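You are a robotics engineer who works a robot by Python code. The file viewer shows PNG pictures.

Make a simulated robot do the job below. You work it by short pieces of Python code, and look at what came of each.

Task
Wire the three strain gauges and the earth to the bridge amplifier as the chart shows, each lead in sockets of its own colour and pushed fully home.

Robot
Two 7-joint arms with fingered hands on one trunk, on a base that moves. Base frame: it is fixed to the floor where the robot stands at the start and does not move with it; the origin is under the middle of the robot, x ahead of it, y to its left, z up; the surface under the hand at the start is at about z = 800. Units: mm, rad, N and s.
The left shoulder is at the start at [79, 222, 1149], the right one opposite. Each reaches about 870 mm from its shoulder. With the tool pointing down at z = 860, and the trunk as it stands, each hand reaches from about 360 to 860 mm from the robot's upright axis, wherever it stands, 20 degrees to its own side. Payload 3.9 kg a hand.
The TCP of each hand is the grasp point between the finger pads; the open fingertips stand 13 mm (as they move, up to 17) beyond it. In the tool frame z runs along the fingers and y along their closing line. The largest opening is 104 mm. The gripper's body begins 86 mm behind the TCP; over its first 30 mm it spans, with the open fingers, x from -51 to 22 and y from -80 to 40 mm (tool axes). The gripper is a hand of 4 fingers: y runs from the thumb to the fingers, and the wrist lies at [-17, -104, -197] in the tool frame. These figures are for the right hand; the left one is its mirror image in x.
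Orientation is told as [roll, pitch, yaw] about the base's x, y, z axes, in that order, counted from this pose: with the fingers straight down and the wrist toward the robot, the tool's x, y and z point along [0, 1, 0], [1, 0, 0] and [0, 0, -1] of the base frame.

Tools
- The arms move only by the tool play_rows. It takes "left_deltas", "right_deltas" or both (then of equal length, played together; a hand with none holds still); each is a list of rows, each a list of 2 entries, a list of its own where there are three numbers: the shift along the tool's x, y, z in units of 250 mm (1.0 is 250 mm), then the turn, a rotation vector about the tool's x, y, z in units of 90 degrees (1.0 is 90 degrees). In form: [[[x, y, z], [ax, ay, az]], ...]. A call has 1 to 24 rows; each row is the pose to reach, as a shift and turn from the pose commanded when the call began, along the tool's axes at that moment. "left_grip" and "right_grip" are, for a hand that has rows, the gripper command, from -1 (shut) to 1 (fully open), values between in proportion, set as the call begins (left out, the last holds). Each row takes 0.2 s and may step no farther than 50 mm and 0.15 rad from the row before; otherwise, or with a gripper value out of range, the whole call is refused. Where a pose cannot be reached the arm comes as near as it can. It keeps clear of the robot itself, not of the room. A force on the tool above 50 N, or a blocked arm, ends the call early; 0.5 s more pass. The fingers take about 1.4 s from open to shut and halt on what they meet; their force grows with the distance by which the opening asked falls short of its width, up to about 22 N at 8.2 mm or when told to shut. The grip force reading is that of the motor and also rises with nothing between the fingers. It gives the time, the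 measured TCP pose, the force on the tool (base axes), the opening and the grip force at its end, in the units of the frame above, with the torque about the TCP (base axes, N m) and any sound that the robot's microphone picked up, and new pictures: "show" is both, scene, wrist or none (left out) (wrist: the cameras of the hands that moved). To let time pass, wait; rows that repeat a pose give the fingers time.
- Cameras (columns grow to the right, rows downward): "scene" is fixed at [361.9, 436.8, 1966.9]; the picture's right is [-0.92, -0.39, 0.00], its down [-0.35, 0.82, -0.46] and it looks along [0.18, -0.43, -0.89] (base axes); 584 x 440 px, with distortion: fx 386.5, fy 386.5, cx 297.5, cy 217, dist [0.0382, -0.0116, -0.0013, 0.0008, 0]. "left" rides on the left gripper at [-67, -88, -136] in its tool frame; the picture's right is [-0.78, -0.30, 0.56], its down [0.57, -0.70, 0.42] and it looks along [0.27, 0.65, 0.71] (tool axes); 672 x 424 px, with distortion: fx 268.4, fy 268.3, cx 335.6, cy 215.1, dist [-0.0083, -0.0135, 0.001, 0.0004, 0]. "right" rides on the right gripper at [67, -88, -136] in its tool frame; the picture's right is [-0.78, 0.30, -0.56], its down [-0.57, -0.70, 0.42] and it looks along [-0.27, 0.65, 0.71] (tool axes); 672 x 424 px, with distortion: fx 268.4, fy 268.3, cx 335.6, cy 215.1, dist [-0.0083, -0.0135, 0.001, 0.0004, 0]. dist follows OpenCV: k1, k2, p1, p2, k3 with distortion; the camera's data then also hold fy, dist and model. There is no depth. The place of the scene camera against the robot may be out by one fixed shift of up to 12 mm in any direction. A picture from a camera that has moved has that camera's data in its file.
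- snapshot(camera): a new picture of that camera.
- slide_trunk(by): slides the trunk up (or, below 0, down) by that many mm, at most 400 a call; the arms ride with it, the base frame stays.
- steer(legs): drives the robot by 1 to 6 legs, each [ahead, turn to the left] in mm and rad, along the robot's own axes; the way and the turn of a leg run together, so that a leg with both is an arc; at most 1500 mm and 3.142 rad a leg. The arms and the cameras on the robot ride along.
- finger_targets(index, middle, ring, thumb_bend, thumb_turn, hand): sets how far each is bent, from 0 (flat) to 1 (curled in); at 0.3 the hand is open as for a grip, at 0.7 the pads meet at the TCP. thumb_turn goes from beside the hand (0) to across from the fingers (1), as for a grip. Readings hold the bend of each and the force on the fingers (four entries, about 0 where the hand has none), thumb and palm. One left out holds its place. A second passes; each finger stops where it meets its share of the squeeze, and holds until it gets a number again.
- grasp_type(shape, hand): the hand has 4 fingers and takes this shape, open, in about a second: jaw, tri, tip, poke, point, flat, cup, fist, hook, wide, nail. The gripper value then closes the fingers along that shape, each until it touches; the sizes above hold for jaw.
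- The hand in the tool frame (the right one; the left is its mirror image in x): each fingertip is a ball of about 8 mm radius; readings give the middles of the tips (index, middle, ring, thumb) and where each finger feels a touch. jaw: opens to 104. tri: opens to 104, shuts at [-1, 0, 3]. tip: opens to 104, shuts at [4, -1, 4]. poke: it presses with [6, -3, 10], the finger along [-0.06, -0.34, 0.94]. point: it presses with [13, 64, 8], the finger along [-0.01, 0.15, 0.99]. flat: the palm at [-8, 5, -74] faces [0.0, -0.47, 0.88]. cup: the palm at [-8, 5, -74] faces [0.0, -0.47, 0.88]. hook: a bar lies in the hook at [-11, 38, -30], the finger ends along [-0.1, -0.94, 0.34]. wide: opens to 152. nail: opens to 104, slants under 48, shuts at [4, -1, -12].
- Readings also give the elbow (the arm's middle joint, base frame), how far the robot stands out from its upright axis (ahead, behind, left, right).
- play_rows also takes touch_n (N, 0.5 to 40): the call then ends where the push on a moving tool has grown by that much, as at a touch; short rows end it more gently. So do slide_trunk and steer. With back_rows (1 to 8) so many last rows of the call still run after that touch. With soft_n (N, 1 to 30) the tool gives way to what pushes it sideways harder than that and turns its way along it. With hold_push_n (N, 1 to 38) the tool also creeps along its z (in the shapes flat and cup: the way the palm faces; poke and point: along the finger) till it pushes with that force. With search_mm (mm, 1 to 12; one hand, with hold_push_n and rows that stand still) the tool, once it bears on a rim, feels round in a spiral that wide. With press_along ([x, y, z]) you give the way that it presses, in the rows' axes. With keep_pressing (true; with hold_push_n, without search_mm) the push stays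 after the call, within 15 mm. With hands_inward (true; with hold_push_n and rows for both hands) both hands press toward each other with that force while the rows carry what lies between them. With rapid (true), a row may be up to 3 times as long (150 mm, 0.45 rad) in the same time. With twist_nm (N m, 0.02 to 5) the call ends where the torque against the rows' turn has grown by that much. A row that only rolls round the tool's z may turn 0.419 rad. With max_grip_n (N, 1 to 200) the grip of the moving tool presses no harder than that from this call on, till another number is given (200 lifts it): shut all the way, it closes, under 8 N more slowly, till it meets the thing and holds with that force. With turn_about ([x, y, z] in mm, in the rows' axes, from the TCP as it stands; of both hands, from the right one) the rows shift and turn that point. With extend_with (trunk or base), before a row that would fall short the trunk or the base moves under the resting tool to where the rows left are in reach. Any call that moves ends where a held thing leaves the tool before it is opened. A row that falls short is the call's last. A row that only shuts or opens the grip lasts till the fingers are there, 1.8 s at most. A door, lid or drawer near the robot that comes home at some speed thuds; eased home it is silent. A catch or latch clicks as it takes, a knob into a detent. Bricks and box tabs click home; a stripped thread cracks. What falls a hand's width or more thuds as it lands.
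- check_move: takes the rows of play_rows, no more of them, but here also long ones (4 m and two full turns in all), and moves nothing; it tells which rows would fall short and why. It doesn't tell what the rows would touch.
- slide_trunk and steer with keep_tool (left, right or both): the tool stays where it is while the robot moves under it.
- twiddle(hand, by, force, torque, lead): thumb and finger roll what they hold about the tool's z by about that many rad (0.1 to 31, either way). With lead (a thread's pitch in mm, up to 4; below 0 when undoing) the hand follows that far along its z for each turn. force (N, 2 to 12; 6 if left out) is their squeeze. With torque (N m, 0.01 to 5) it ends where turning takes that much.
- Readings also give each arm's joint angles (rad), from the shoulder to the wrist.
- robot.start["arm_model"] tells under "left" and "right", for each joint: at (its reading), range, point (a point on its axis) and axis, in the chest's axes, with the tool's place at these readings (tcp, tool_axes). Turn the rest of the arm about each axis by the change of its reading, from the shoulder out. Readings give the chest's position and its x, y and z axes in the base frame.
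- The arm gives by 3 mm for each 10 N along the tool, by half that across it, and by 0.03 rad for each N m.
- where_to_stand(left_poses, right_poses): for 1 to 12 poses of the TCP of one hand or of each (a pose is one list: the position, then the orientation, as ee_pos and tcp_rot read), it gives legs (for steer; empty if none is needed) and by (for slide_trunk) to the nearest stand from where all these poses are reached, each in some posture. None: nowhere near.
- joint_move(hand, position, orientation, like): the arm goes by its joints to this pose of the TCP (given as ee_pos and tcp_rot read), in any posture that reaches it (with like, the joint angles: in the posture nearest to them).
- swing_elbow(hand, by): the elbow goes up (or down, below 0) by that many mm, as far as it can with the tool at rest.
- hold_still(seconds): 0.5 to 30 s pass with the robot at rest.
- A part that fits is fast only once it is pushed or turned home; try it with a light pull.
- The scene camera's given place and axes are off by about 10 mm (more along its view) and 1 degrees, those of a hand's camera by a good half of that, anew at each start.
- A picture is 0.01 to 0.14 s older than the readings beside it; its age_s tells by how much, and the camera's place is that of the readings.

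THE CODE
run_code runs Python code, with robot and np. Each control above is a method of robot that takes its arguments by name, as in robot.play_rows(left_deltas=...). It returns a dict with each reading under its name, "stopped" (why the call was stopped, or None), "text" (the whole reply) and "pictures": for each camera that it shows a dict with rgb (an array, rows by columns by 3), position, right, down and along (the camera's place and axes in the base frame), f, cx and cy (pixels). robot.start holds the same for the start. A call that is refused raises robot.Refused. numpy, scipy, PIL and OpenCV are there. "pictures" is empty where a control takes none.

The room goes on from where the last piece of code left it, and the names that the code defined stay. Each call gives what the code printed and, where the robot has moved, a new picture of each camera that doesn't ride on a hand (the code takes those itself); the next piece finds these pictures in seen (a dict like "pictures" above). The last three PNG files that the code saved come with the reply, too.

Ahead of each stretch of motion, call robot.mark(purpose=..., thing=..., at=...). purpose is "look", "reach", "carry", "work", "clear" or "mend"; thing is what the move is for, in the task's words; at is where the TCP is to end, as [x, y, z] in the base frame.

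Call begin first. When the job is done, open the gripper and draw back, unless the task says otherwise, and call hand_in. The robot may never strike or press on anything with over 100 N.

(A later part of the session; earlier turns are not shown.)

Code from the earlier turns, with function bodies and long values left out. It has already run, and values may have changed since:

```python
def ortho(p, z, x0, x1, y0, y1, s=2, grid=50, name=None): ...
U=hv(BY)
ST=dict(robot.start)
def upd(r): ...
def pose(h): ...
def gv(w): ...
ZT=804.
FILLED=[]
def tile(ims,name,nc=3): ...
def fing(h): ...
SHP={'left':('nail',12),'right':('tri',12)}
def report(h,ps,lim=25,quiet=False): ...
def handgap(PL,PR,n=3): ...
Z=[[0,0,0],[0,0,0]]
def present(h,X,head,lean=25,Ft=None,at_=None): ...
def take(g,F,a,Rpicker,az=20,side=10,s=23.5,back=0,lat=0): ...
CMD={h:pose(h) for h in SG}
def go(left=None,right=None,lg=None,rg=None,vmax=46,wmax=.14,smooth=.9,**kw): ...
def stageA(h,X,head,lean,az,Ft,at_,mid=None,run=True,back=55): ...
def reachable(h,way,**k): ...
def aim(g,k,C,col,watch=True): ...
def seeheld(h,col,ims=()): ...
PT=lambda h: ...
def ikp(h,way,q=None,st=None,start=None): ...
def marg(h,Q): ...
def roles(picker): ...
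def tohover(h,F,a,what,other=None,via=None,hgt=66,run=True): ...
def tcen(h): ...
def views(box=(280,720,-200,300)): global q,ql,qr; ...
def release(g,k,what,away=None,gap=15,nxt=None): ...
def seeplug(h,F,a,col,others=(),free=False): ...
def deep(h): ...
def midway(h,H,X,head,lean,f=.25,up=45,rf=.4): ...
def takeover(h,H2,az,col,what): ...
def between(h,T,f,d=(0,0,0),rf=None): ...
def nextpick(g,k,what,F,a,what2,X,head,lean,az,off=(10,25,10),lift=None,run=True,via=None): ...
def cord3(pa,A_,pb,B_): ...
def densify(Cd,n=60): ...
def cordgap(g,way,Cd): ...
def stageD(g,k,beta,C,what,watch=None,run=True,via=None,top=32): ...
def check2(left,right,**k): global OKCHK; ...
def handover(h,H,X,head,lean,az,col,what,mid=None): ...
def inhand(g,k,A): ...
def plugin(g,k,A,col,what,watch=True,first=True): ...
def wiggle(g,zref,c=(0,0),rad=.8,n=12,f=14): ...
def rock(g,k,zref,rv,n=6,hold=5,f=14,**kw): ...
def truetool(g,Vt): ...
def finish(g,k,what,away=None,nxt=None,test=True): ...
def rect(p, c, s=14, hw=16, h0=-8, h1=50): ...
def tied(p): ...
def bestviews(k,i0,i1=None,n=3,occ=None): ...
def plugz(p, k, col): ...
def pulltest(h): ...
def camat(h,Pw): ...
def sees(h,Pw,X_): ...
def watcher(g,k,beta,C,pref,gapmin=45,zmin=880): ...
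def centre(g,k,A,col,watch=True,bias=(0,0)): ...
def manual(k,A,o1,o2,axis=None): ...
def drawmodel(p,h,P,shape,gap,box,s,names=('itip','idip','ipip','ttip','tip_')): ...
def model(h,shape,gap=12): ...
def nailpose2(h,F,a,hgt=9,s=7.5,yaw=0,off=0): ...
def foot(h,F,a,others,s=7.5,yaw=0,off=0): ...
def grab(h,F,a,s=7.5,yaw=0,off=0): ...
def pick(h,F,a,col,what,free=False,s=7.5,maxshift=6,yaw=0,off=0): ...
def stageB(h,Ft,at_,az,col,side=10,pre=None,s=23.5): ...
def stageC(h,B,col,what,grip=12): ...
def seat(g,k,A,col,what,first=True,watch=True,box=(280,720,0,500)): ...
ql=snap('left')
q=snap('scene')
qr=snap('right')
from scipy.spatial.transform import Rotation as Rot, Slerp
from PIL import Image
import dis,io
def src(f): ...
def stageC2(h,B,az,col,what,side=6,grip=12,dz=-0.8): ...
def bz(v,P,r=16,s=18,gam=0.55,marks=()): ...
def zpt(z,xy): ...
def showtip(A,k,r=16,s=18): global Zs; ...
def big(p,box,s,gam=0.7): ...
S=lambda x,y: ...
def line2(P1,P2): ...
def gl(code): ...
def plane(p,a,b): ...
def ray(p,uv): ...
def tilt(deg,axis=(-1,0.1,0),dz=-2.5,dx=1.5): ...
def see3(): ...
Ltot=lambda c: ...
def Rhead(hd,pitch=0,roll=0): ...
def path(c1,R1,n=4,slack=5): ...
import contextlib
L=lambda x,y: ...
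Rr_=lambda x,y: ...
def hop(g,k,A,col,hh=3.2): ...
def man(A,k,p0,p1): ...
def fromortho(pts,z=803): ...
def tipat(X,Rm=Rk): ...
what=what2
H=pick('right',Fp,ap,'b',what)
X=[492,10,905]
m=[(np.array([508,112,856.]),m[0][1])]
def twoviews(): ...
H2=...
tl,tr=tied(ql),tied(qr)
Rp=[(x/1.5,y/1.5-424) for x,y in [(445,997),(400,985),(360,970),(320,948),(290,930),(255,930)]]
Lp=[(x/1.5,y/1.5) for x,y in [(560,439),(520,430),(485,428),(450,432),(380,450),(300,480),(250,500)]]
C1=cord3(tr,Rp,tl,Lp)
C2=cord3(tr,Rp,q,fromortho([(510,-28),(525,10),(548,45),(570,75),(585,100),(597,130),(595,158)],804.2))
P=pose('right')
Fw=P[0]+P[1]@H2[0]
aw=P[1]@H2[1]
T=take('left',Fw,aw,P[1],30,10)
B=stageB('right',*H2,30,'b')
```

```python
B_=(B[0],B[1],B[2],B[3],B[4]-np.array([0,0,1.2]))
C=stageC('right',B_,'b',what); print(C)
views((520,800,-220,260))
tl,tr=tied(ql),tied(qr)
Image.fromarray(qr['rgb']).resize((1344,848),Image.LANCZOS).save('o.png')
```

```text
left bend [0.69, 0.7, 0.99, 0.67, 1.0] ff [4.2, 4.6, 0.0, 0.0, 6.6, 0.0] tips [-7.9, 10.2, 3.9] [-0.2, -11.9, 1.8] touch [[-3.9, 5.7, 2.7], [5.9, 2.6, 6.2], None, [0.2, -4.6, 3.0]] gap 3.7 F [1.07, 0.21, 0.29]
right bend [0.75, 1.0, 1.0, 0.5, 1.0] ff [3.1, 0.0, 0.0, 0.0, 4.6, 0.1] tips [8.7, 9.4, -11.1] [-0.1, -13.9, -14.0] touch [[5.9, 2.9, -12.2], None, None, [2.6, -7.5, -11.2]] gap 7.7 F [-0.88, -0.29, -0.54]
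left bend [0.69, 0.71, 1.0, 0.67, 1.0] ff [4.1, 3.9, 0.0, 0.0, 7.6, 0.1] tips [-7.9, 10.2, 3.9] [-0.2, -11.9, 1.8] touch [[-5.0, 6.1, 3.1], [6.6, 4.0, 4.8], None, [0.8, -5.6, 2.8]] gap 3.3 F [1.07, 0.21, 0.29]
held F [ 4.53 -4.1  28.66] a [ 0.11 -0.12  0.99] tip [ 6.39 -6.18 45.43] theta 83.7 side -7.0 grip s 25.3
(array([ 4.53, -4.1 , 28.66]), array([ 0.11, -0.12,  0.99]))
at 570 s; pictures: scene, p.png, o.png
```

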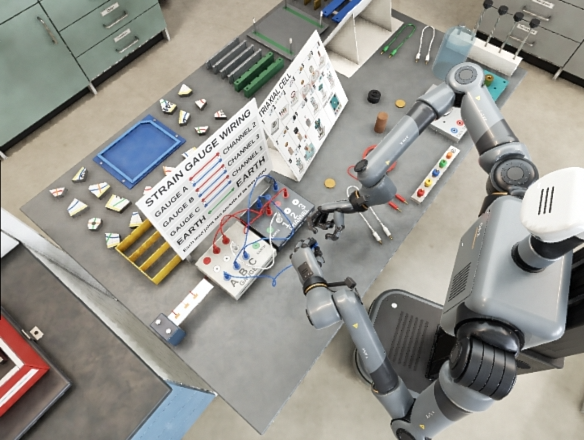

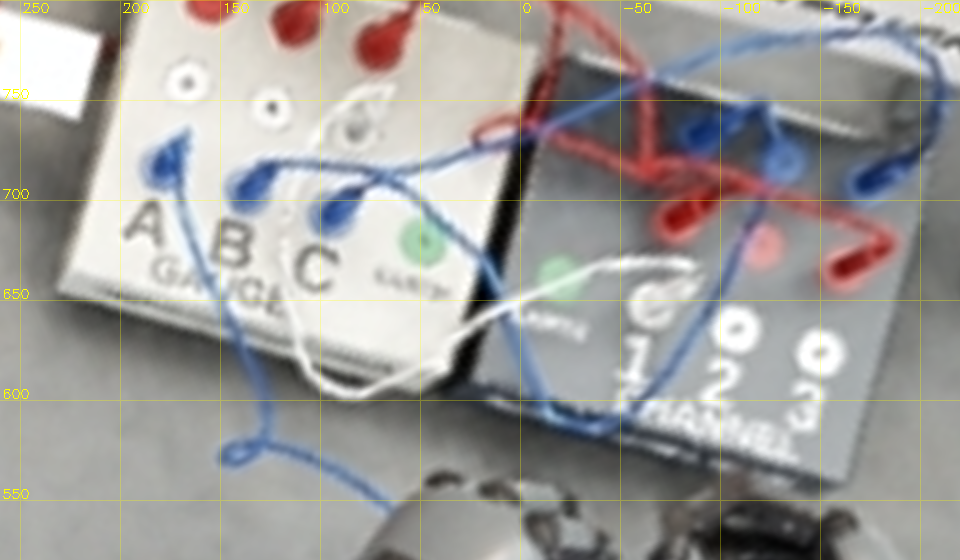

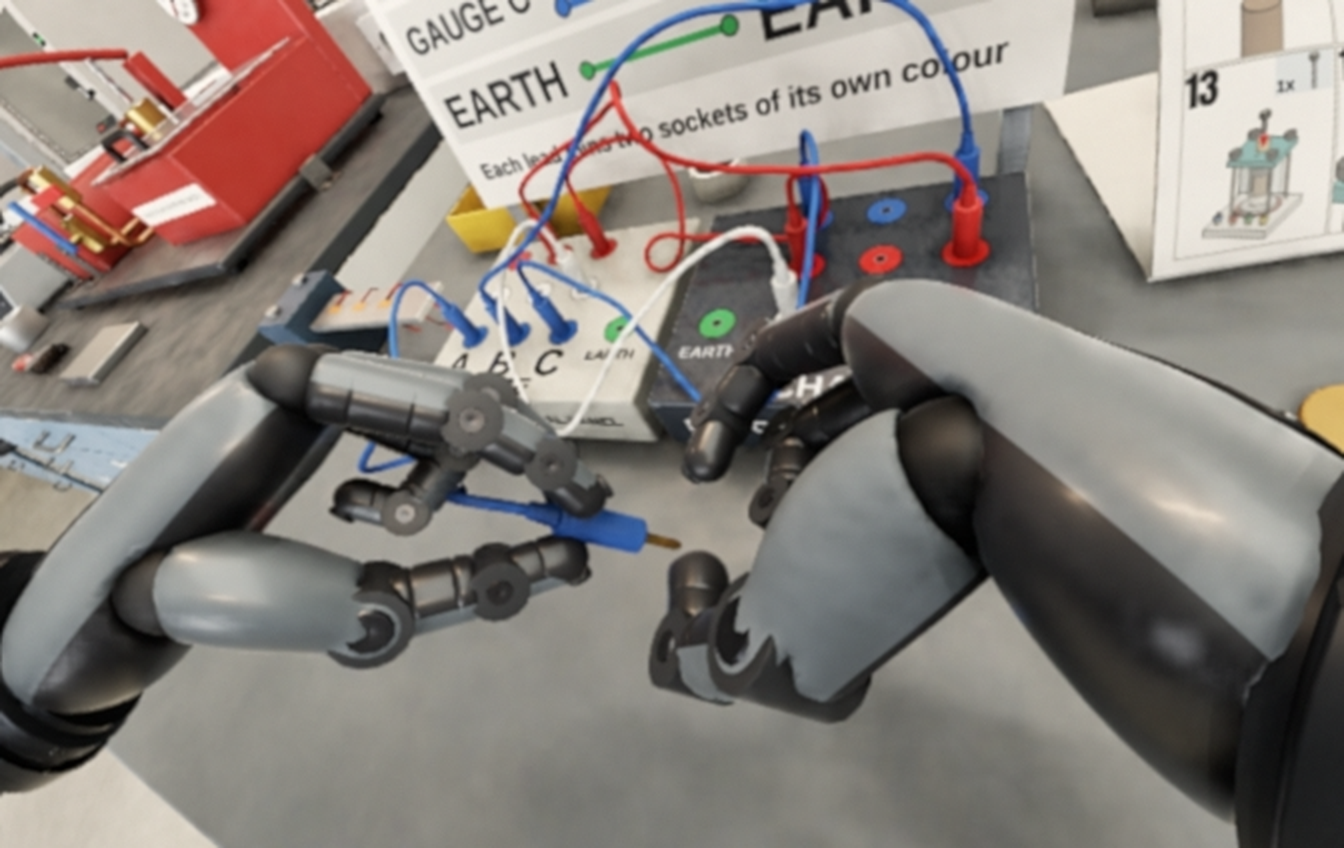

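```python
pr,Rr=CMD['right']; print(pr)
via=lambda T,sl:[(np.array([575,-35,975.]),sl(.5).as_matrix()),(np.array([T[0][0]-42,T[0][1]+4,972.]),sl(.97).as_matrix())]
for beta in (-15,-5,-25):
  for pref in ([530,-150,920],[540,-60,905]):
    W=watcher('left','2b',beta,C,(np.array(pref,float),Rr)); print(beta,W[0] if W else None)
    if W: stageD('left','2b',beta,C,what,watch=[W],run=False,via=via,top=48)
```

```text
[486.39 -11.57 914.82]
-15 [ 530. -150.  920.]
left 9 rows {'chart': (18.7, 'rpip', 8), 'plug3b': (23.2, 'itip', 8)}
right 9 rows {}
hands (22.6, 'in', 'itip') 0
['every row is in reach']
left 1 rows {'boxes': (13.1, 'tn2', 0), 'chart': (15.3, 'rpip', 0), 'plug1b': (16.0, 'rdip', 0), 'plug3b': (17.7, 'itip', 0)}
watcher sees socket at [337.21 162.55] dist 350 heading 20 elev 40
-15 [540. -80. 885.]
left 9 rows {'chart': (18.7, 'rpip', 8), 'plug3b': (23.2, 'itip', 8)}
right 9 rows {'boxes': (21.8, 'rpip', 8)}
hands (18.9, 'in', 'itip') 0
['every row is in reach']
left 1 rows {'boxes': (13.1, 'tn2', 0), 'chart': (15.3, 'rpip', 0), 'plug1b': (16.0, 'rdip', 0), 'plug3b': (17.7, 'itip', 0)}
watcher sees socket at [386.02 130.72] dist 308 heading 5 elev 38
-5 [ 530. -150.  920.]
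left 9 rows {'chart': (21.8, 'mpip', 8), 'plug3b': (24.9, 'itip', 8)}
right 9 rows {}
hands (22.7, 'in', 'itip') 0
['every row is in reach']
left 1 rows {'boxes': (13.1, 'tn2', 0), 'chart': (18.4, 'mpip', 0), 'plug1b': (14.9, 'rdip', 0), 'plug3b': (19.7, 'itip', 0)}
watcher sees socket at [337.21 162.55] dist 350 heading 20 elev 40
-5 [510. -60. 885.]
left 9 rows {'chart': (21.8, 'mpip', 8), 'plug3b': (24.9, 'itip', 8)}
right 9 rows {}
hands (18.6, 'in', 'itip') 0
['every row is in reach']
left 1 rows {'boxes': (13.1, 'tn2', 0), 'chart': (18.4, 'mpip', 0), 'plug1b': (14.9, 'rdip', 0), 'plug3b': (19.7, 'itip', 0)}
watcher sees socket at [401.27 108.5 ] dist 331 heading 0 elev 35
-25 [ 530. -150.  920.]
left 9 rows {'chart': (14.2, 'rpip', 8), 'plug3b': (21.8, 'itip', 8)}
right 9 rows {}
hands (22.4, 'in', 'itip') 0
['every row is in reach']
left 1 rows {'boxes': (13.1, 'tn2', 0), 'chart': (10.8, 'rpip', 0), 'plug1b': (18.3, 'rdip', 0), 'plug3b': (15.7, 'idip', 0)}
watcher sees socket at [337.21 162.55] dist 350 heading 20 elev 40
-25 [540. -60. 885.]
left 9 rows {'chart': (14.2, 'rpip', 8), 'plug3b': (21.8, 'itip', 8)}
right 9 rows {'boxes': (22.0, 'rpip', 8)}
hands (17.6, 'in', 'itip') 0
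['every row is in reach']
left 1 rows {'boxes': (13.1, 'tn2', 0), 'chart': (10.8, 'rpip', 0), 'plug1b': (18.3, 'rdip', 0), 'plug3b': (15.7, 'idip', 0)}
watcher sees socket at [404.72 125.32] dist 307 heading 0 elev 39
at 570 s; pictures: scene
```

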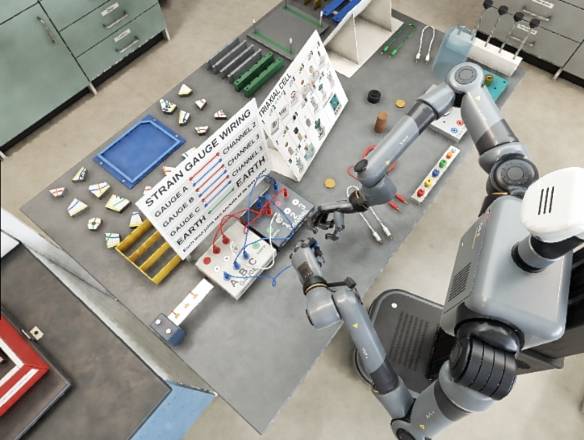

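```python
beta=-10; g,k='left','2b'
via=lambda T,sl:[(np.array([520,25,962.]),sl(.2).as_matrix()),(np.array([590,-35,978.]),sl(.6).as_matrix()),(np.array([T[0][0]-42,T[0][1]+4,972.]),sl(.97).as_matrix())]
W=watcher(g,k,beta,C,(np.array([530,-135,905.]),Rr)); print(W[0])
stageD(g,k,beta,C,what,watch=[W],run=False,via=via,top=48)
if OKCHK:
    stageD(g,k,beta,C,what,watch=[W],via=via,top=48)
    A=aim(g,k,C,'b'); showtip(A,k,r=24,s=12)
    views((520,800,-220,260)); Image.fromarray(qr['rgb']).resize((1344,848),Image.LANCZOS).save('q.png'); showtip(A,k,r=24,s=12)
```

```text
[ 530. -135.  905.]
left 9 rows {'chart': (21.0, 'mpip', 8), 'plug3b': (24.0, 'itip', 8)}
right 9 rows {}
hands (31.8, 'in', 'itip') 0
['every row is in reach']
left 1 rows {'boxes': (13.1, 'tn2', 0), 'chart': (17.5, 'mpip', 0), 'plug1b': (15.3, 'rdip', 0), 'plug3b': (18.7, 'itip', 0)}
watcher sees socket at [344.29 151.06] dist 336 heading 17 elev 39
left 9 rows {'chart': (21.0, 'mpip', 8), 'plug3b': (24.0, 'itip', 8)}
right 9 rows {}
hands (31.8, 'in', 'itip') 0
['every row is in reach']
left 1 rows {'boxes': (13.1, 'tn2', 0), 'chart': (17.5, 'mpip', 0), 'plug1b': (15.3, 'rdip', 0), 'plug3b': (18.7, 'itip', 0)}
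watcher sees socket at [344.29 151.06] dist 336 heading 17 elev 39
left t 572.3 stop: None p [706.9, -114.0, 897.9] F [0.4, 0.1, -0.4] T [-0.05, -0.02, -0.04] gap 1.6 grip 7.7 ff [5.3, 4.7, 0.0, 0.1, 8.1, 0.1] q [1.082, 0.199, -0.855, 1.169, 0.627, -1.011, 0.611]
   err [-0.47 -0.72 -1.39] [0.05 0.15 0.07]
right t 572.3 stop: None p [529.0, -137.0, 903.9] F [0.1, -0.5, -0.5] T [0.04, -0.02, -0.04] gap 24.4 grip 0.2 ff [0.0, 0.0, 0.1, 0.0, 0.0, 0.1] q [1.888, 1.421, -2.316, 1.967, -2.107, -0.063, -1.066]
   err [-1.  -2.  -1.1] [ 0.03  0.13 -0.1 ]
left bend [0.68, 0.71, 1.0, 0.67, 1.0] ff [5.3, 4.7, 0.0, 0.1, 8.1, 0.1] tips [-7.7, 8.7, 4.6] [0.2, -12.3, 4.2] touch [[-3.8, 4.8, 3.5], [6.2, 2.6, 4.3], None, [-0.3, -5.9, 3.2]] gap 1.6 F [1.07, 0.21, 0.29]
sockets used [1, 5]
held F [ 2.7  -2.81 28.25] a [ 0.09 -0.13  0.99] tip [ 4.29 -4.99 45.03] theta 84.6 side -7.4 grip s 24.0
tip - socket [-0.48 -2.99  8.88] axis [-0.02 -0.01 -1.  ]
at 572 s; pictures: scene, o.png, q.png, p.png
```

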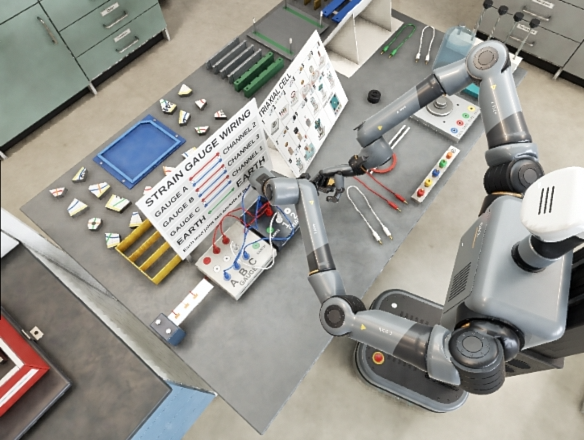

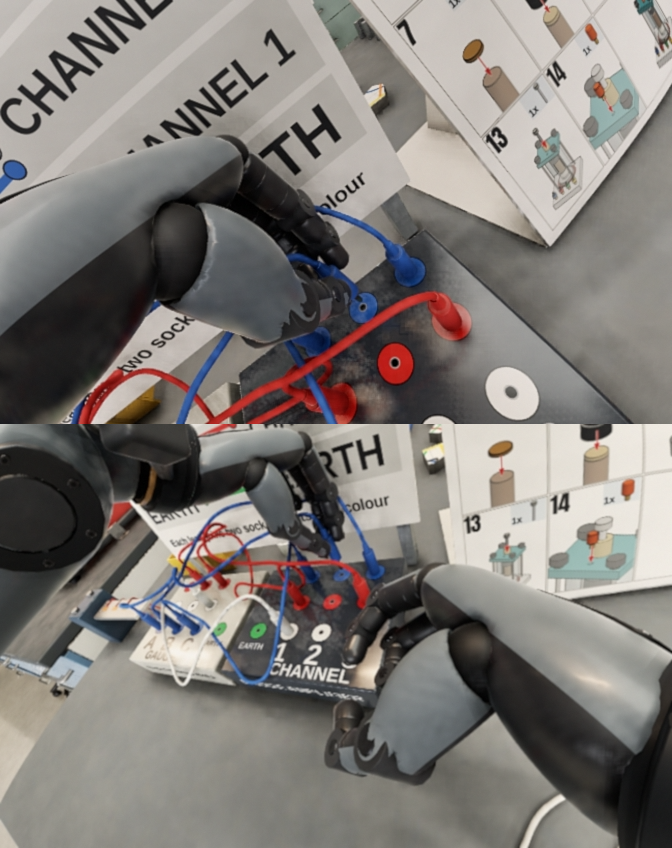

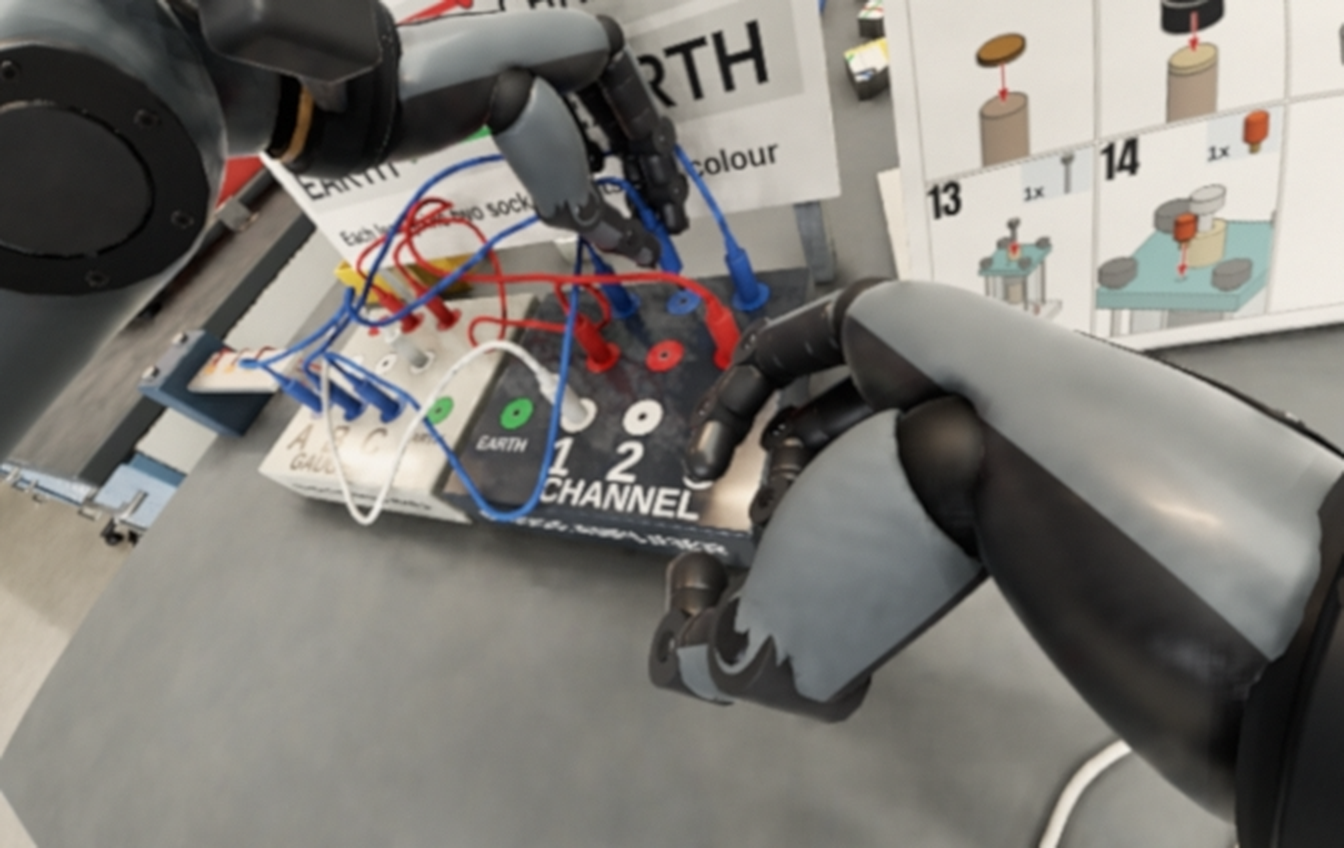

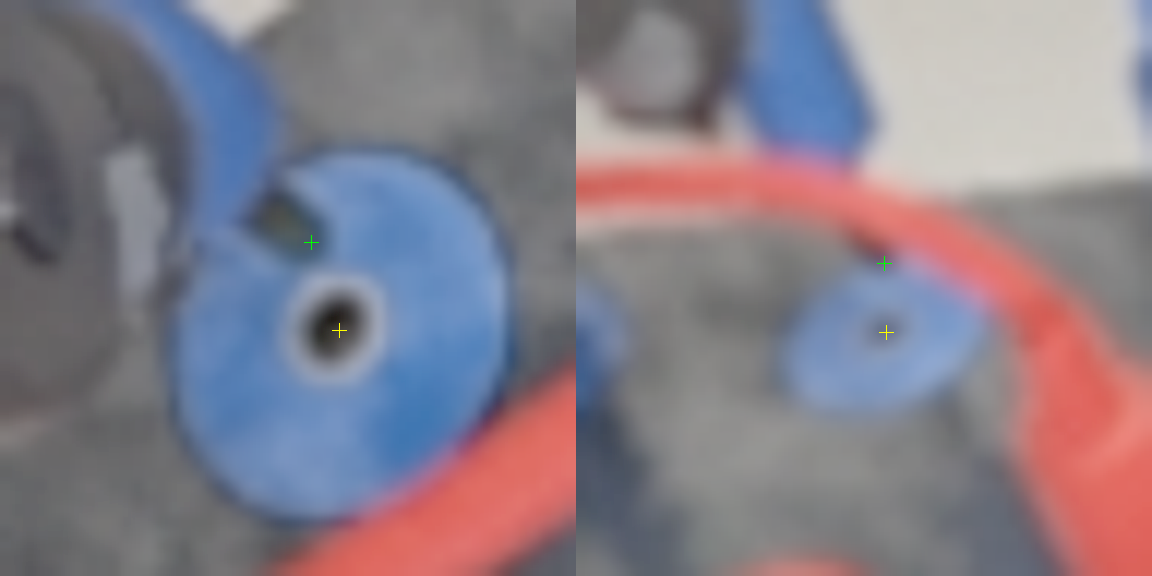

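```python
def hop(g,k,A,col,hh=4.8,**kw):
    C_=inhand(g,k,A); d=A[0]; p,R=CMD[g]
    dz=hh-d[2]
    way=[(p+np.array([-0.3*d[0],-0.3*d[1],dz]),R),(p+np.array([-d[0],-d[1],dz]),R)] if dz>0.5 else [(p+np.array([-d[0],-d[1],dz]),R)]
    go(**{g:way},vmax=3.5,**kw)
    A=aim(g,k,C_,col); showtip(A,k,r=24,s=12); return A
A=hop(g,k,A,'b',touch_n=4.5)
```

```text
left t 573.2 stop: None p [707.7, -110.3, 893.9] F [-0.2, -0.3, 0.2] T [0.0, -0.01, 0.0] gap 0.2 grip 9.1 ff [5.4, 4.8, 0.1, 0.1, 8.2, 0.0] q [1.07, 0.204, -0.855, 1.173, 0.625, -1.002, 0.607]
   err [ 0.02  0.24 -0.82] [ 0.08  0.07 -0.06]
sockets used [0, 5]
held F [ 3.81 -1.2  28.43] a [ 0.13 -0.06  0.99] tip [ 6.06 -2.21 45.25] theta 82.4 side -3.4 grip s 24.2
tip - socket [3.59 1.08 4.81] axis [ 0.06 -0.01 -1.  ]
at 573 s; pictures: scene, o.png, p.png
```

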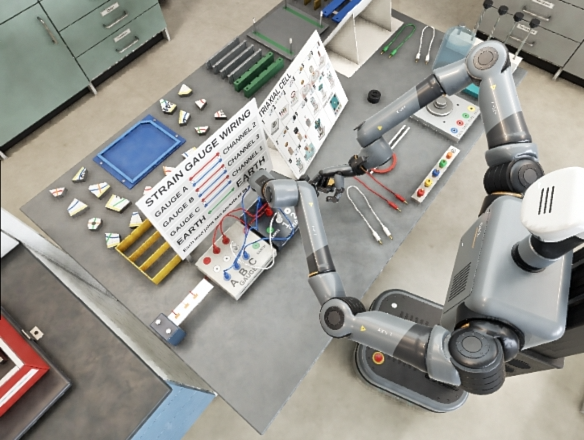

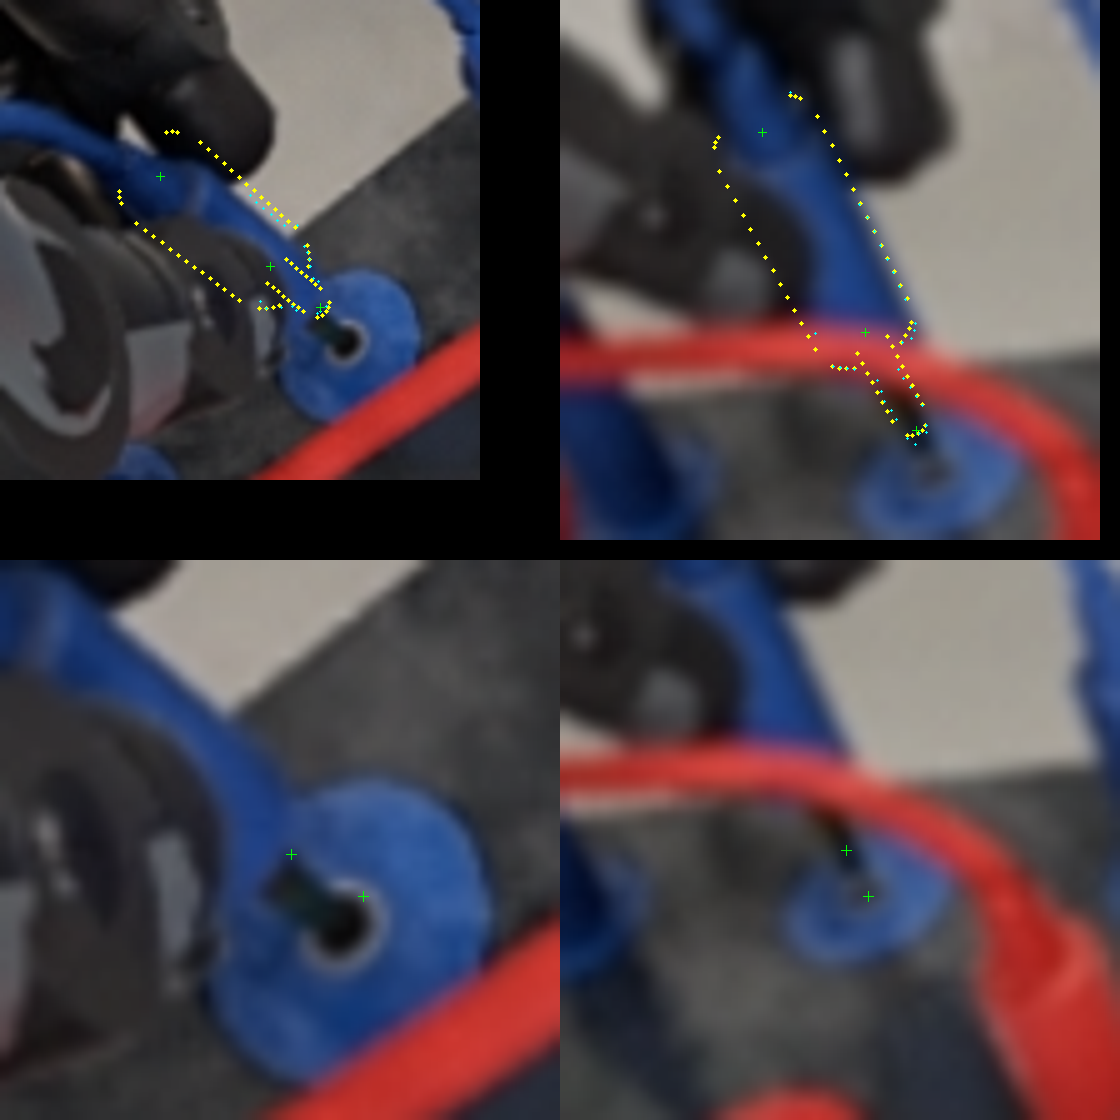

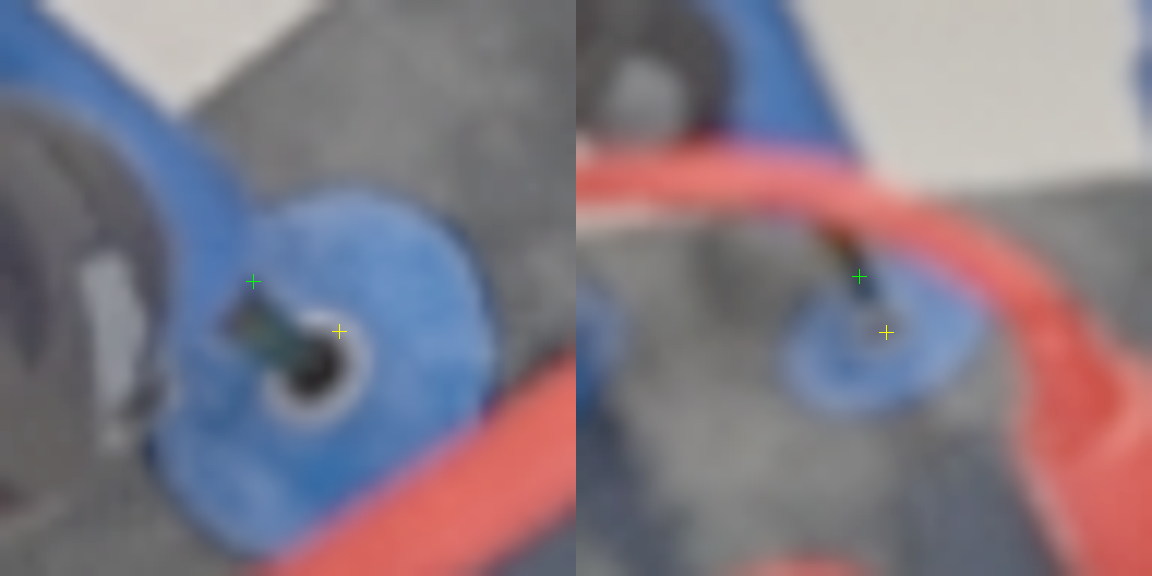

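```python
A_=man(A,k,(298+24,353-39),(872+2,298))
if np.linalg.norm(A_[0][:2])<2.2:
    zref,ok=seat(g,k,A_,'b',what,first=False,box=(520,800,-220,260)); print(zref,ok)
```

```text
tip - socket [-1.62 -0.47  5.58] [0.66 0.37]
left t 575.4 stop: stopped in row 7 (left hand): the force on the tool changed by as much as was asked; the commanded pose now lies on the row's line, as far along as the tool got p [709.5, -108.6, 883.2] F [-0.8, 0.5, -1.5] T [-0.01, 0.02, 0.02] gap 0.0 grip 12.0 ff [7.9, 6.1, 0.0, 0.1, 12.8, 0.0] q [1.061, 0.197, -0.862, 1.15, 0.62, -0.981, 0.6]
  !! ["stopped in row 7 (left hand): the force on the tool changed by as much as was asked; the commanded pose now lies on the row's line, as far along as the tool got"]
depth 5.1
left t 577.3 stop: None p [707.5, -110.3, 876.7] F [-4.0, 2.1, 12.5] T [-0.01, 0.06, 0.0] gap 0.0 grip 11.8 ff [9.3, 4.6, 0.1, 0.1, 16.3, 0.0] q [1.052, 0.187, -0.867, 1.131, 0.607, -0.951, 0.597]
depth 11.6
left bend [0.67, 0.72, 1.0, 0.68, 1.0] ff [9.3, 4.6, 0.1, 0.1, 16.3, 0.0] tips [-8.1, 10.2, 4.7] [-1.1, -10.1, 3.7] touch [[-4.6, 5.6, 4.1], [5.8, 0.8, 1.7], None, [-0.7, -4.7, 4.3]] gap 0.0 F [-2.99, 1.14, 9.17]
left t 579.4 stop: None p [705.9, -111.0, 871.0] F [-2.2, 0.2, 16.4] T [0.07, 0.01, -0.03] gap 0.0 grip 11.7 ff [10.4, 5.6, 0.0, 0.0, 14.2, 0.1] q [1.038, 0.188, -0.871, 1.14, 0.593, -0.944, 0.604]
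  !! ['heard: snap']
depth 17.3
left bend [0.67, 0.73, 1.0, 0.68, 1.0] ff [10.4, 5.6, 0.0, 0.0, 14.2, 0.1] tips [-8.2, 10.8, 5.6] [-1.1, -9.0, 2.0] touch [[-5.4, 7.0, 3.6], [5.7, 1.3, 1.3], None, [-1.2, -4.0, 3.4]] gap 0.0 F [-2.07, 0.36, 12.79]
SNAP
888.3160129843875 True
at 579 s; pictures: scene, p.png, o.png
```

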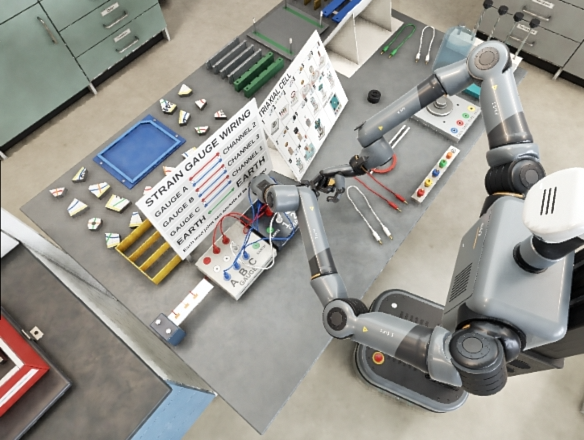

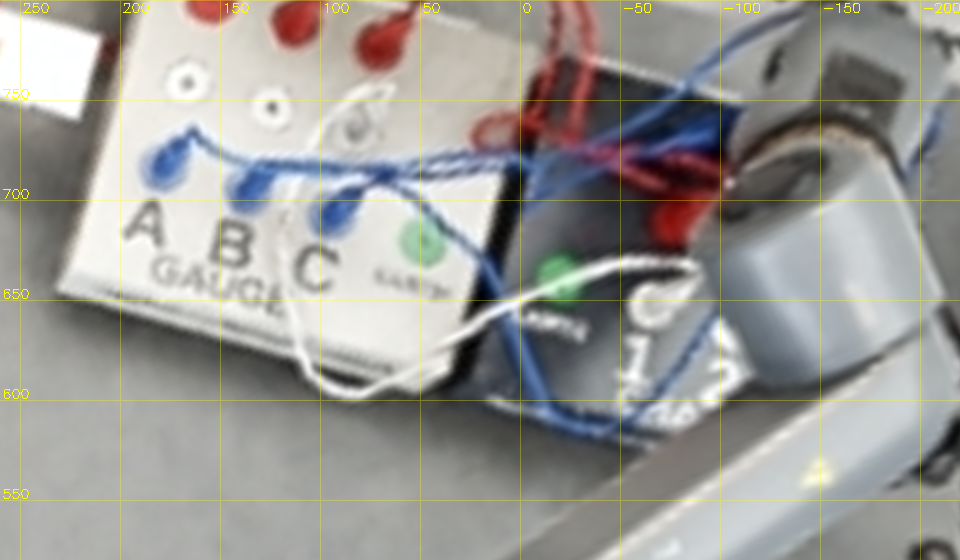

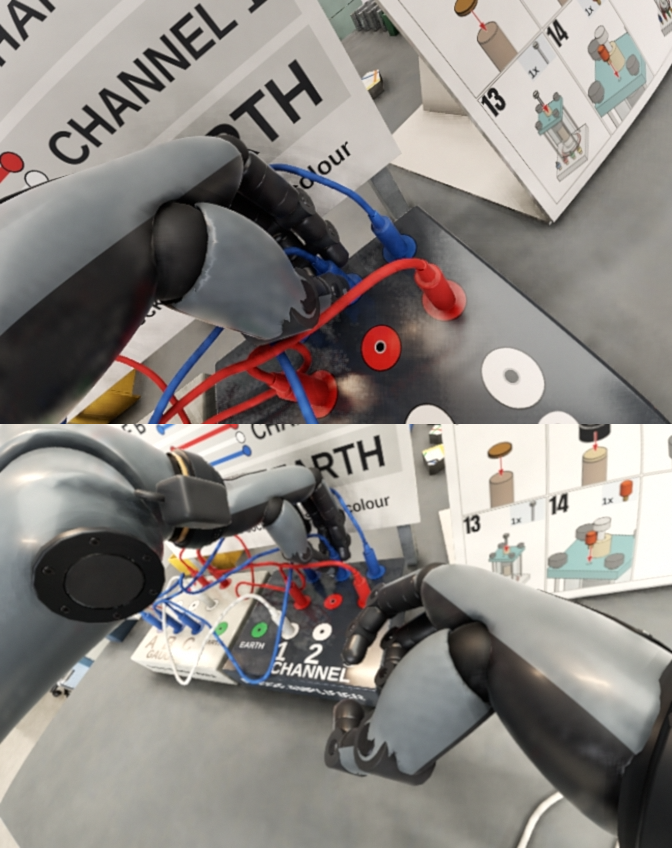

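```python
ortho(q,ZT+5,200,620,-560,-60,2.4,50,'p.png')
Image.fromarray(big(q,(330,110,470,260),7,1.0)).save('o.png')
```

```text
at 579 s; pictures: p.png, o.png
```

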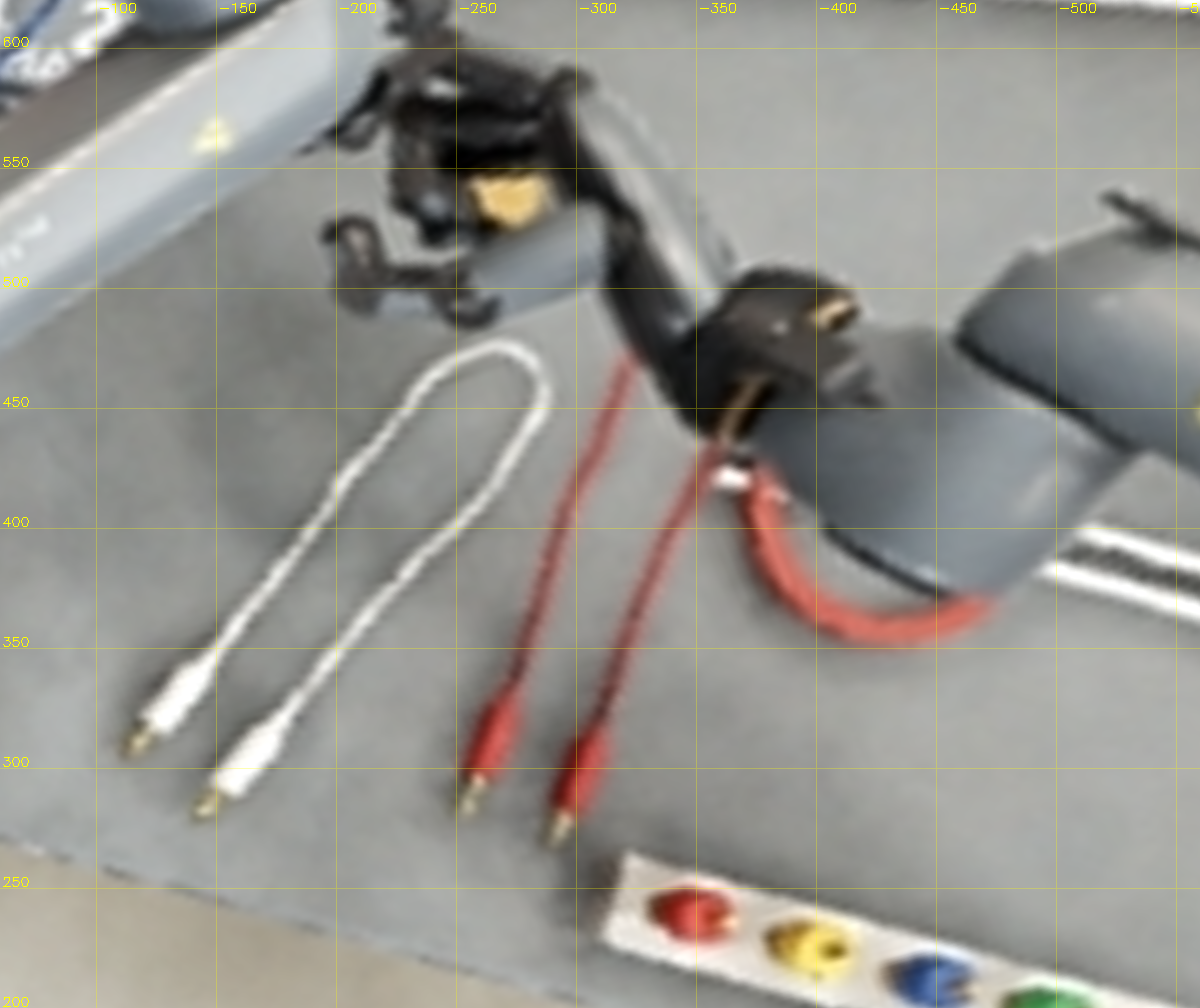

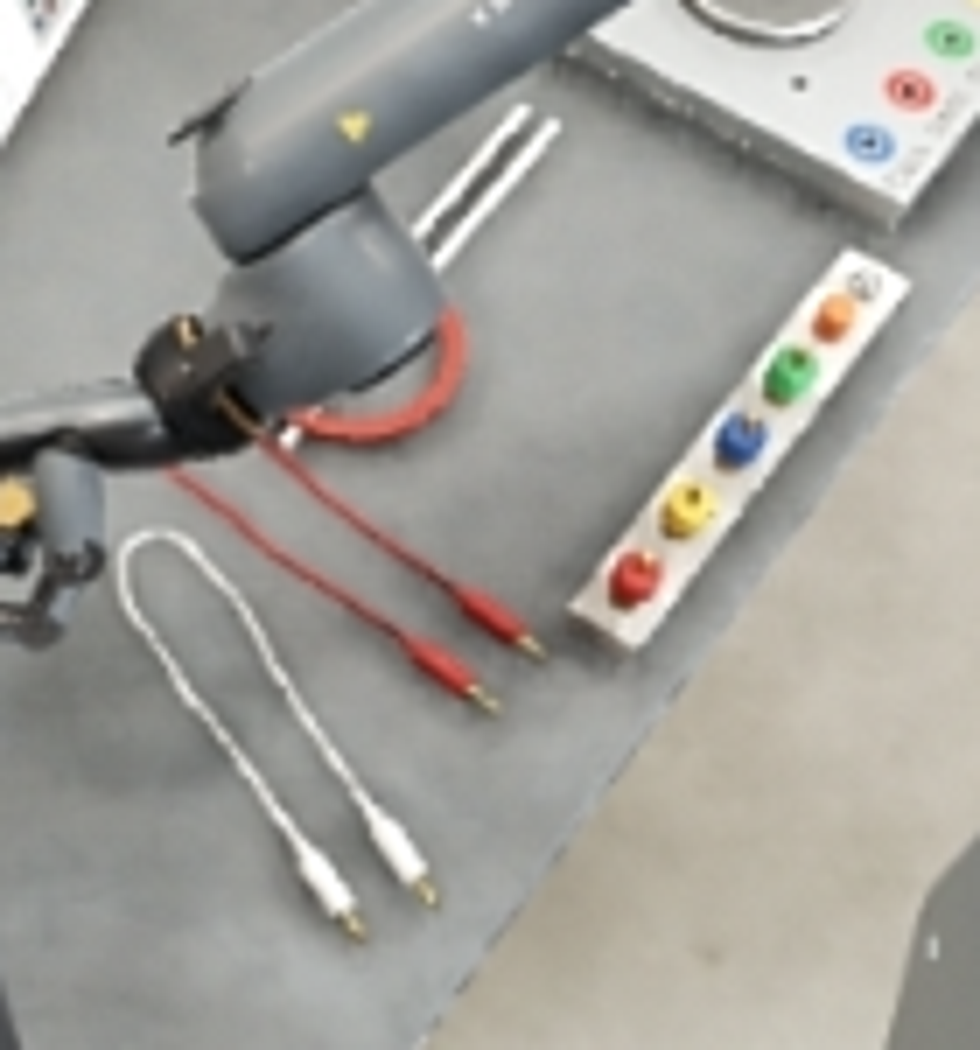

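```python
from scipy.interpolate import CubicSpline
def spl(pts,n=200):
    pts=np.array(pts,float); s=np.r_[0,np.cumsum(np.linalg.norm(np.diff(pts,axis=0),axis=1))]
    return CubicSpline(s,pts,bc_type='natural')(np.linspace(0,s[-1],n))
def trailer(path,t0):
    t=np.array(t0,float); L_=np.linalg.norm(path[0]-t); out=[]
    for x in path:
        d=t-x; n=np.linalg.norm(d)
        if n>L_: t=x+d*L_/n
        out.append(t.copy())
    return np.array(out),L_
for pts in ([(462,-268),(497,-222),(518,-150),(515,-70),(485,30),(448,120),(430,200),(430,245)],[(462,-268),(497,-222),(518,-150),(515,-70),(490,30),(462,120),(455,190)]):
    P_=spl(pts); T_,L_=trailer(P_,(312,-144)); d=T_[-1]-P_[-1]; print(L_,T_[-1],np.rad2deg(np.arctan2(d[1],d[0])),'max u',(P_@U[:2]).max(),'min u trailer',(T_@U[:2]).min())
```

```text
194.6175737183053 [410.22  51.39] -95.83217769034863 max u 542.7531786238675 min u trailer 339.42036955497974
194.6175737183053 [413.74  -0.19] -102.23962879202124 max u 542.8019759849731 min u trailer 339.42036955497974
at 579 s; pictures: none, as the robot has not moved
```

```python
what2='second white lead'
pts=[(461,-266),(494,-222),(513,-150),(511,-70),(485,30),(450,120),(435,190),(435,228)]
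P_=spl(pts,12)
def Rdrag(f): return Rhead(-25+25*f,10)
dragway=[tipat([x,y,ZT+9.0],Rdrag(i/(len(P_)-1))) for i,(x,y) in enumerate(P_)]
pre=tipat([pts[0][0]-3,pts[0][1]+3,ZT+36],Rdrag(0))
X=[485,-10,905]
Pp,Fw,aw=present('right',X,-3,37); Tk=take('left',Fw,aw,Pp[1],30,back=55,lat=12)
wait=(np.array([600,390,1015.]),Tk[1])
p,R=pose('left'); sL=Slerp([0,1],Rot.from_matrix([R,wait[1]]))
awayL=[(p+np.array([-28,14,112.]),sL(.1).as_matrix()),(np.array([620,100,1030.]),sL(.5).as_matrix()),wait]
sR=Slerp([0,1],Rot.from_matrix([CMD['right'][1],pre[1]]))
wayR=[(np.array([450,-215,890.]),sR(.6).as_matrix()),pre]
SHP['left']=('tri',25); SHP['right']=('tri',95)
check2([(p+np.array([0,0,48.]),R)]+awayL,[CMD['right']]+wayR)
print(reachable('right',wayR+dragway[::2]+[dragway[-1]])); report('right',dragway); print(handgap(wait,dragway[-1],2),dragway[0][0],dragway[-1][0])
print('thumb z',(dragway[0][0]+dragway[0][1]@np.array([-1,-60,1.2]))[2]-ZT)
```

```text
left 15 rows {'chart': (16.4, 'mpip', 0), 'plug3b': (24.6, 'itip', 0)}
right 15 rows {}
hands (82.8, 'cam', 'imcp') 0
['right hand would fall short: row 3, 4, 5, 6, 7, 8, 9, 10 (row 3: joint 3 at its end (1 is at the shoulder); short by 4.0 mm and 0.017 rad; another posture of the arm reaches the last pose; with extend_with the robot looks for a place from which the rows are in reach)']
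right hand would fall short: row 2, 3, 4, 5, 6, 14, 15, 16, 17, 18, 19 (row 2: joint 3 at its end (1 is at the shoulder); short by 13.0 mm and 0.07 rad; the last pose is in reach with the trunk moved by 150.0 mm; with extend_with the robot looks for a place from which the rows are in reach)
right fingertips at the last pose, as now bent (base frame): [[400.0, 224.0, 829.0], [385.0, 204.0, 867.0], [382.0, 185.0, 875.0], [361.0, 215.0, 837.0]]
False
right 12 rows {'table': (0.7, 'in', 11), 'boxes': (5.1, 'ipip', 3)}
[(234.0, 'cam', 'cam'), (239.4, 'tn1', 'imcp')] [ 404.82 -253.26  821.75] [378.7  215.8  821.75]
thumb z 31.819293936393706
at 579 s; pictures: scene
```

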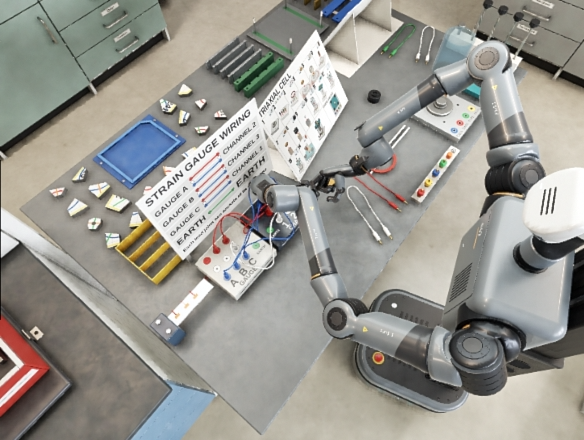

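```python
def quiet(f,*a,**k):
    s=io.StringIO()
    with contextlib.redirect_stdout(s): r=f(*a,**k)
    return r,s.getvalue()
for h0,h1 in ((0,30),(-10,20),(15,35)):
  for pit in (10,6):
    Rd=lambda f:Rhead(h0+(h1-h0)*f,pit)
    dw=[tipat([x,y,ZT+9.0],Rd(i/(len(P_)-1))) for i,(x,y) in enumerate(P_)]
    pre=tipat([pts[0][0]-3,pts[0][1]+3,ZT+36],Rd(0)); sR=Slerp([0,1],Rot.from_matrix([CMD['right'][1],pre[1]]))
    for vv,f in (([450,-215,890.],.6),([500,-170,880.],.8),([480,-140,880.],.9)):
        wr=[(np.array(vv),sR(f).as_matrix()),pre]
        r1,t1=quiet(reachable,'right',wr); r2,t2=quiet(reachable,'right',wr+dw[::2]+[dw[-1]])
        print(h0,h1,pit,vv,r1,r2,t2[28:150].replace('\n',' '))
```

```text
0 30 10 [450, -215, 890.0] False False  row 2, 3, 4, 5, 6, 7, 8, 9, 10, 11, 12, 17, 18, 19 (row 2: joint 3 at its end (1 is at the shoulder); short by 8.0 mm and
0 30 10 [500, -170, 880.0] False False  row 3, 4, 5, 6, 7, 8, 9, 10, 11, 12, 13, 14, 19, 20, 21 (row 3: joint 3 at its end (1 is at the shoulder); short by 7.0 m
0 30 10 [480, -140, 880.0] False False  row 3, 4, 5, 6, 7, 8, 9, 10, 11, 12, 20, 21, 22 (row 3: joint 3 at its end (1 is at the shoulder); short by 4.0 mm and 0.
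0 30 6 [450, -215, 890.0] False False  row 2, 3, 4, 5, 6, 7, 8, 9, 10, 17, 18, 19 (row 2: joint 3 at its end (1 is at the shoulder); short by 7.0 mm and 0.035 r
0 30 6 [500, -170, 880.0] False False  row 3, 4, 5, 6, 7, 8, 9, 19, 20, 21 (row 3: joint 3 at its end (1 is at the shoulder); short by 4.0 mm and 0.07 rad; the 
0 30 6 [480, -140, 880.0] True False  row 20, 21, 22 (row 20: the arm would meet the other arm; short by 11.0 mm and 0.017 rad; the last pose is in reach with 
-10 20 10 [450, -215, 890.0] False False  row 2, 3, 4, 5, 6, 7, 8, 9, 10, 16, 17, 18, 19 (row 2: joint 3 at its end (1 is at the shoulder); short by 10.0 mm and 0.
-10 20 10 [500, -170, 880.0] False False  row 3, 4, 5, 6, 7, 8, 9, 17, 18, 19, 20 (row 3: joint 3 at its end (1 is at the shoulder); short by 9.0 mm and 0.122 rad;
-10 20 10 [480, -140, 880.0] True False  row 18, 19, 20, 21 (row 18: the arm would meet the other arm; short by 28.0 mm and 0.035 rad; the last pose is in reach w
-10 20 6 [450, -215, 890.0] False False  row 2, 3, 4, 5, 6, 7, 17, 18, 19 (row 2: joint 3 at its end (1 is at the shoulder); short by 8.0 mm and 0.035 rad; the la
-10 20 6 [500, -170, 880.0] True False  row 18, 19, 20 (row 18: the arm would meet the other arm; short by 37.0 mm and 0.035 rad; the last pose is in reach with 
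-10 20 6 [480, -140, 880.0] True False  row 19, 20, 21 (row 19: the arm would meet the other arm; short by 34.0 mm and 0.035 rad; the last pose is in reach with 
15 35 10 [450, -215, 890.0] False False  row 3, 4, 5, 6, 7, 8, 9, 10, 11, 12, 13, 15, 18, 19, 20 (row 3: joint 3, 5 at its end (1 is at the shoulder); short by 24
15 35 10 [500, -170, 880.0] False False  row 4, 5, 6, 7, 8, 9, 10, 11, 12, 13, 14, 15, 17, 20, 21, 22 (row 4: joint 3 at its end (1 is at the shoulder); short by 
15 35 10 [480, -140, 880.0] False False  row 4, 5, 6, 7, 8, 9, 10, 11, 12, 13, 14, 15, 16, 18, 21, 22, 23 (row 4: joint 3 at its end (1 is at the shoulder); short
15 35 6 [450, -215, 890.0] False False  row 3, 4, 5, 6, 7, 8, 9, 10, 11, 12, 18, 19, 20 (row 3: joint 3 at its end (1 is at the shoulder); short by 23.0 mm and 0
15 35 6 [500, -170, 880.0] False False  row 4, 5, 6, 7, 8, 9, 10, 11, 12, 13, 14, 20, 21, 22 (row 4: joint 3 at its end (1 is at the shoulder); short by 10.0 mm 
15 35 6 [480, -140, 880.0] False False  row 4, 5, 6, 7, 8, 9, 10, 11, 12, 13, 14, 21, 22, 23 (row 4: joint 3 at its end (1 is at the shoulder); short by 6.0 mm a
at 579 s; pictures: scene
```

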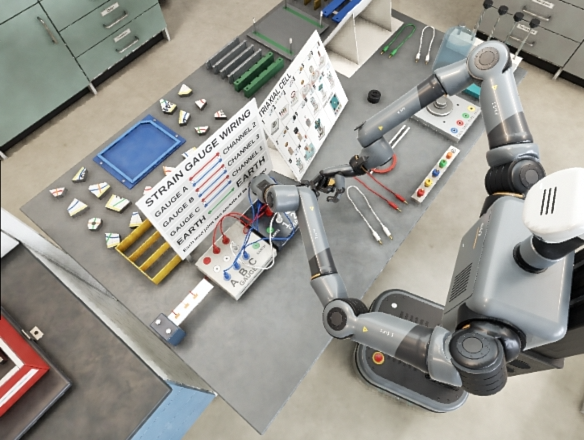

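```python
Rd=lambda f:Rhead(-12+32*f,6.5)
pre=tipat([pts[0][0]-3,pts[0][1]+3,ZT+38],Rd(0)); sR=Slerp([0,1],Rot.from_matrix([CMD['right'][1],pre[1]]))
wayR=[(np.array([495,-165,882.]),sR(.82).as_matrix()),pre]
p,R=pose('left')
check2([(p+np.array([0,0,48.]),R)]+awayL,[CMD['right']]+wayR)
if OKCHK:
    robot.mark(purpose='work',thing=what,at=[706,-111,874])
    if pulltest('left'):
        FILLED.append('2b'); p,R=pose('left'); CMD['left']=(p+np.array([0,0,1.5]),R)
        robot.mark(purpose='clear',thing=what,at=wait[0].tolist())
        upd(robot.play_rows(left_deltas=[Z],left_grip=gv(15))); fing('left')
        r=go(left=[(p+np.array([0,0,52.]),R)],vmax=20,smooth=0.3)
        print(ST['left_contact_force'])
        views((520,800,-220,260)); tile([big(qr,(150,0,450,220),4)],'o.png')
```

```text
left 15 rows {'chart': (16.4, 'mpip', 0), 'plug3b': (24.6, 'itip', 0)}
right 15 rows {}
hands (78.4, 'cam', 'imcp') 0
['every row is in reach']
pull: rose 1.7 F [-2.78, -0.76, -4.73]
left bend [0.65, 0.64, 0.94, 0.65, 1.0] ff [0.0, 0.1, 0.1, 0.0, 0.0, 0.1] tips [-7.3, 14.4, 3.7] [-0.6, -16.2, 2.7] touch [[-4.7, 7.2, 4.1], [6.5, 1.8, 1.0], None, [-0.8, -4.0, 2.8]] gap 15.0 F [-1.98, -0.71, 0.98]
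left t 584.0 stop: None p [706.4, -109.7, 918.9] F [-6.4, 0.1, -9.1] T [0.06, 0.11, -0.04] gap 12.7 grip 0.1 ff [0.1, 0.0, 0.0, 0.0, 0.0, 0.1] q [1.094, 0.211, -0.817, 1.204, 0.642, -1.07, 0.597]
   err [-2.1 -0.1 -5.8] [0.1  0.33 0.17]
[-6.4, 0.1, -9.1]
at 584 s; pictures: scene, p.png, o.png
```

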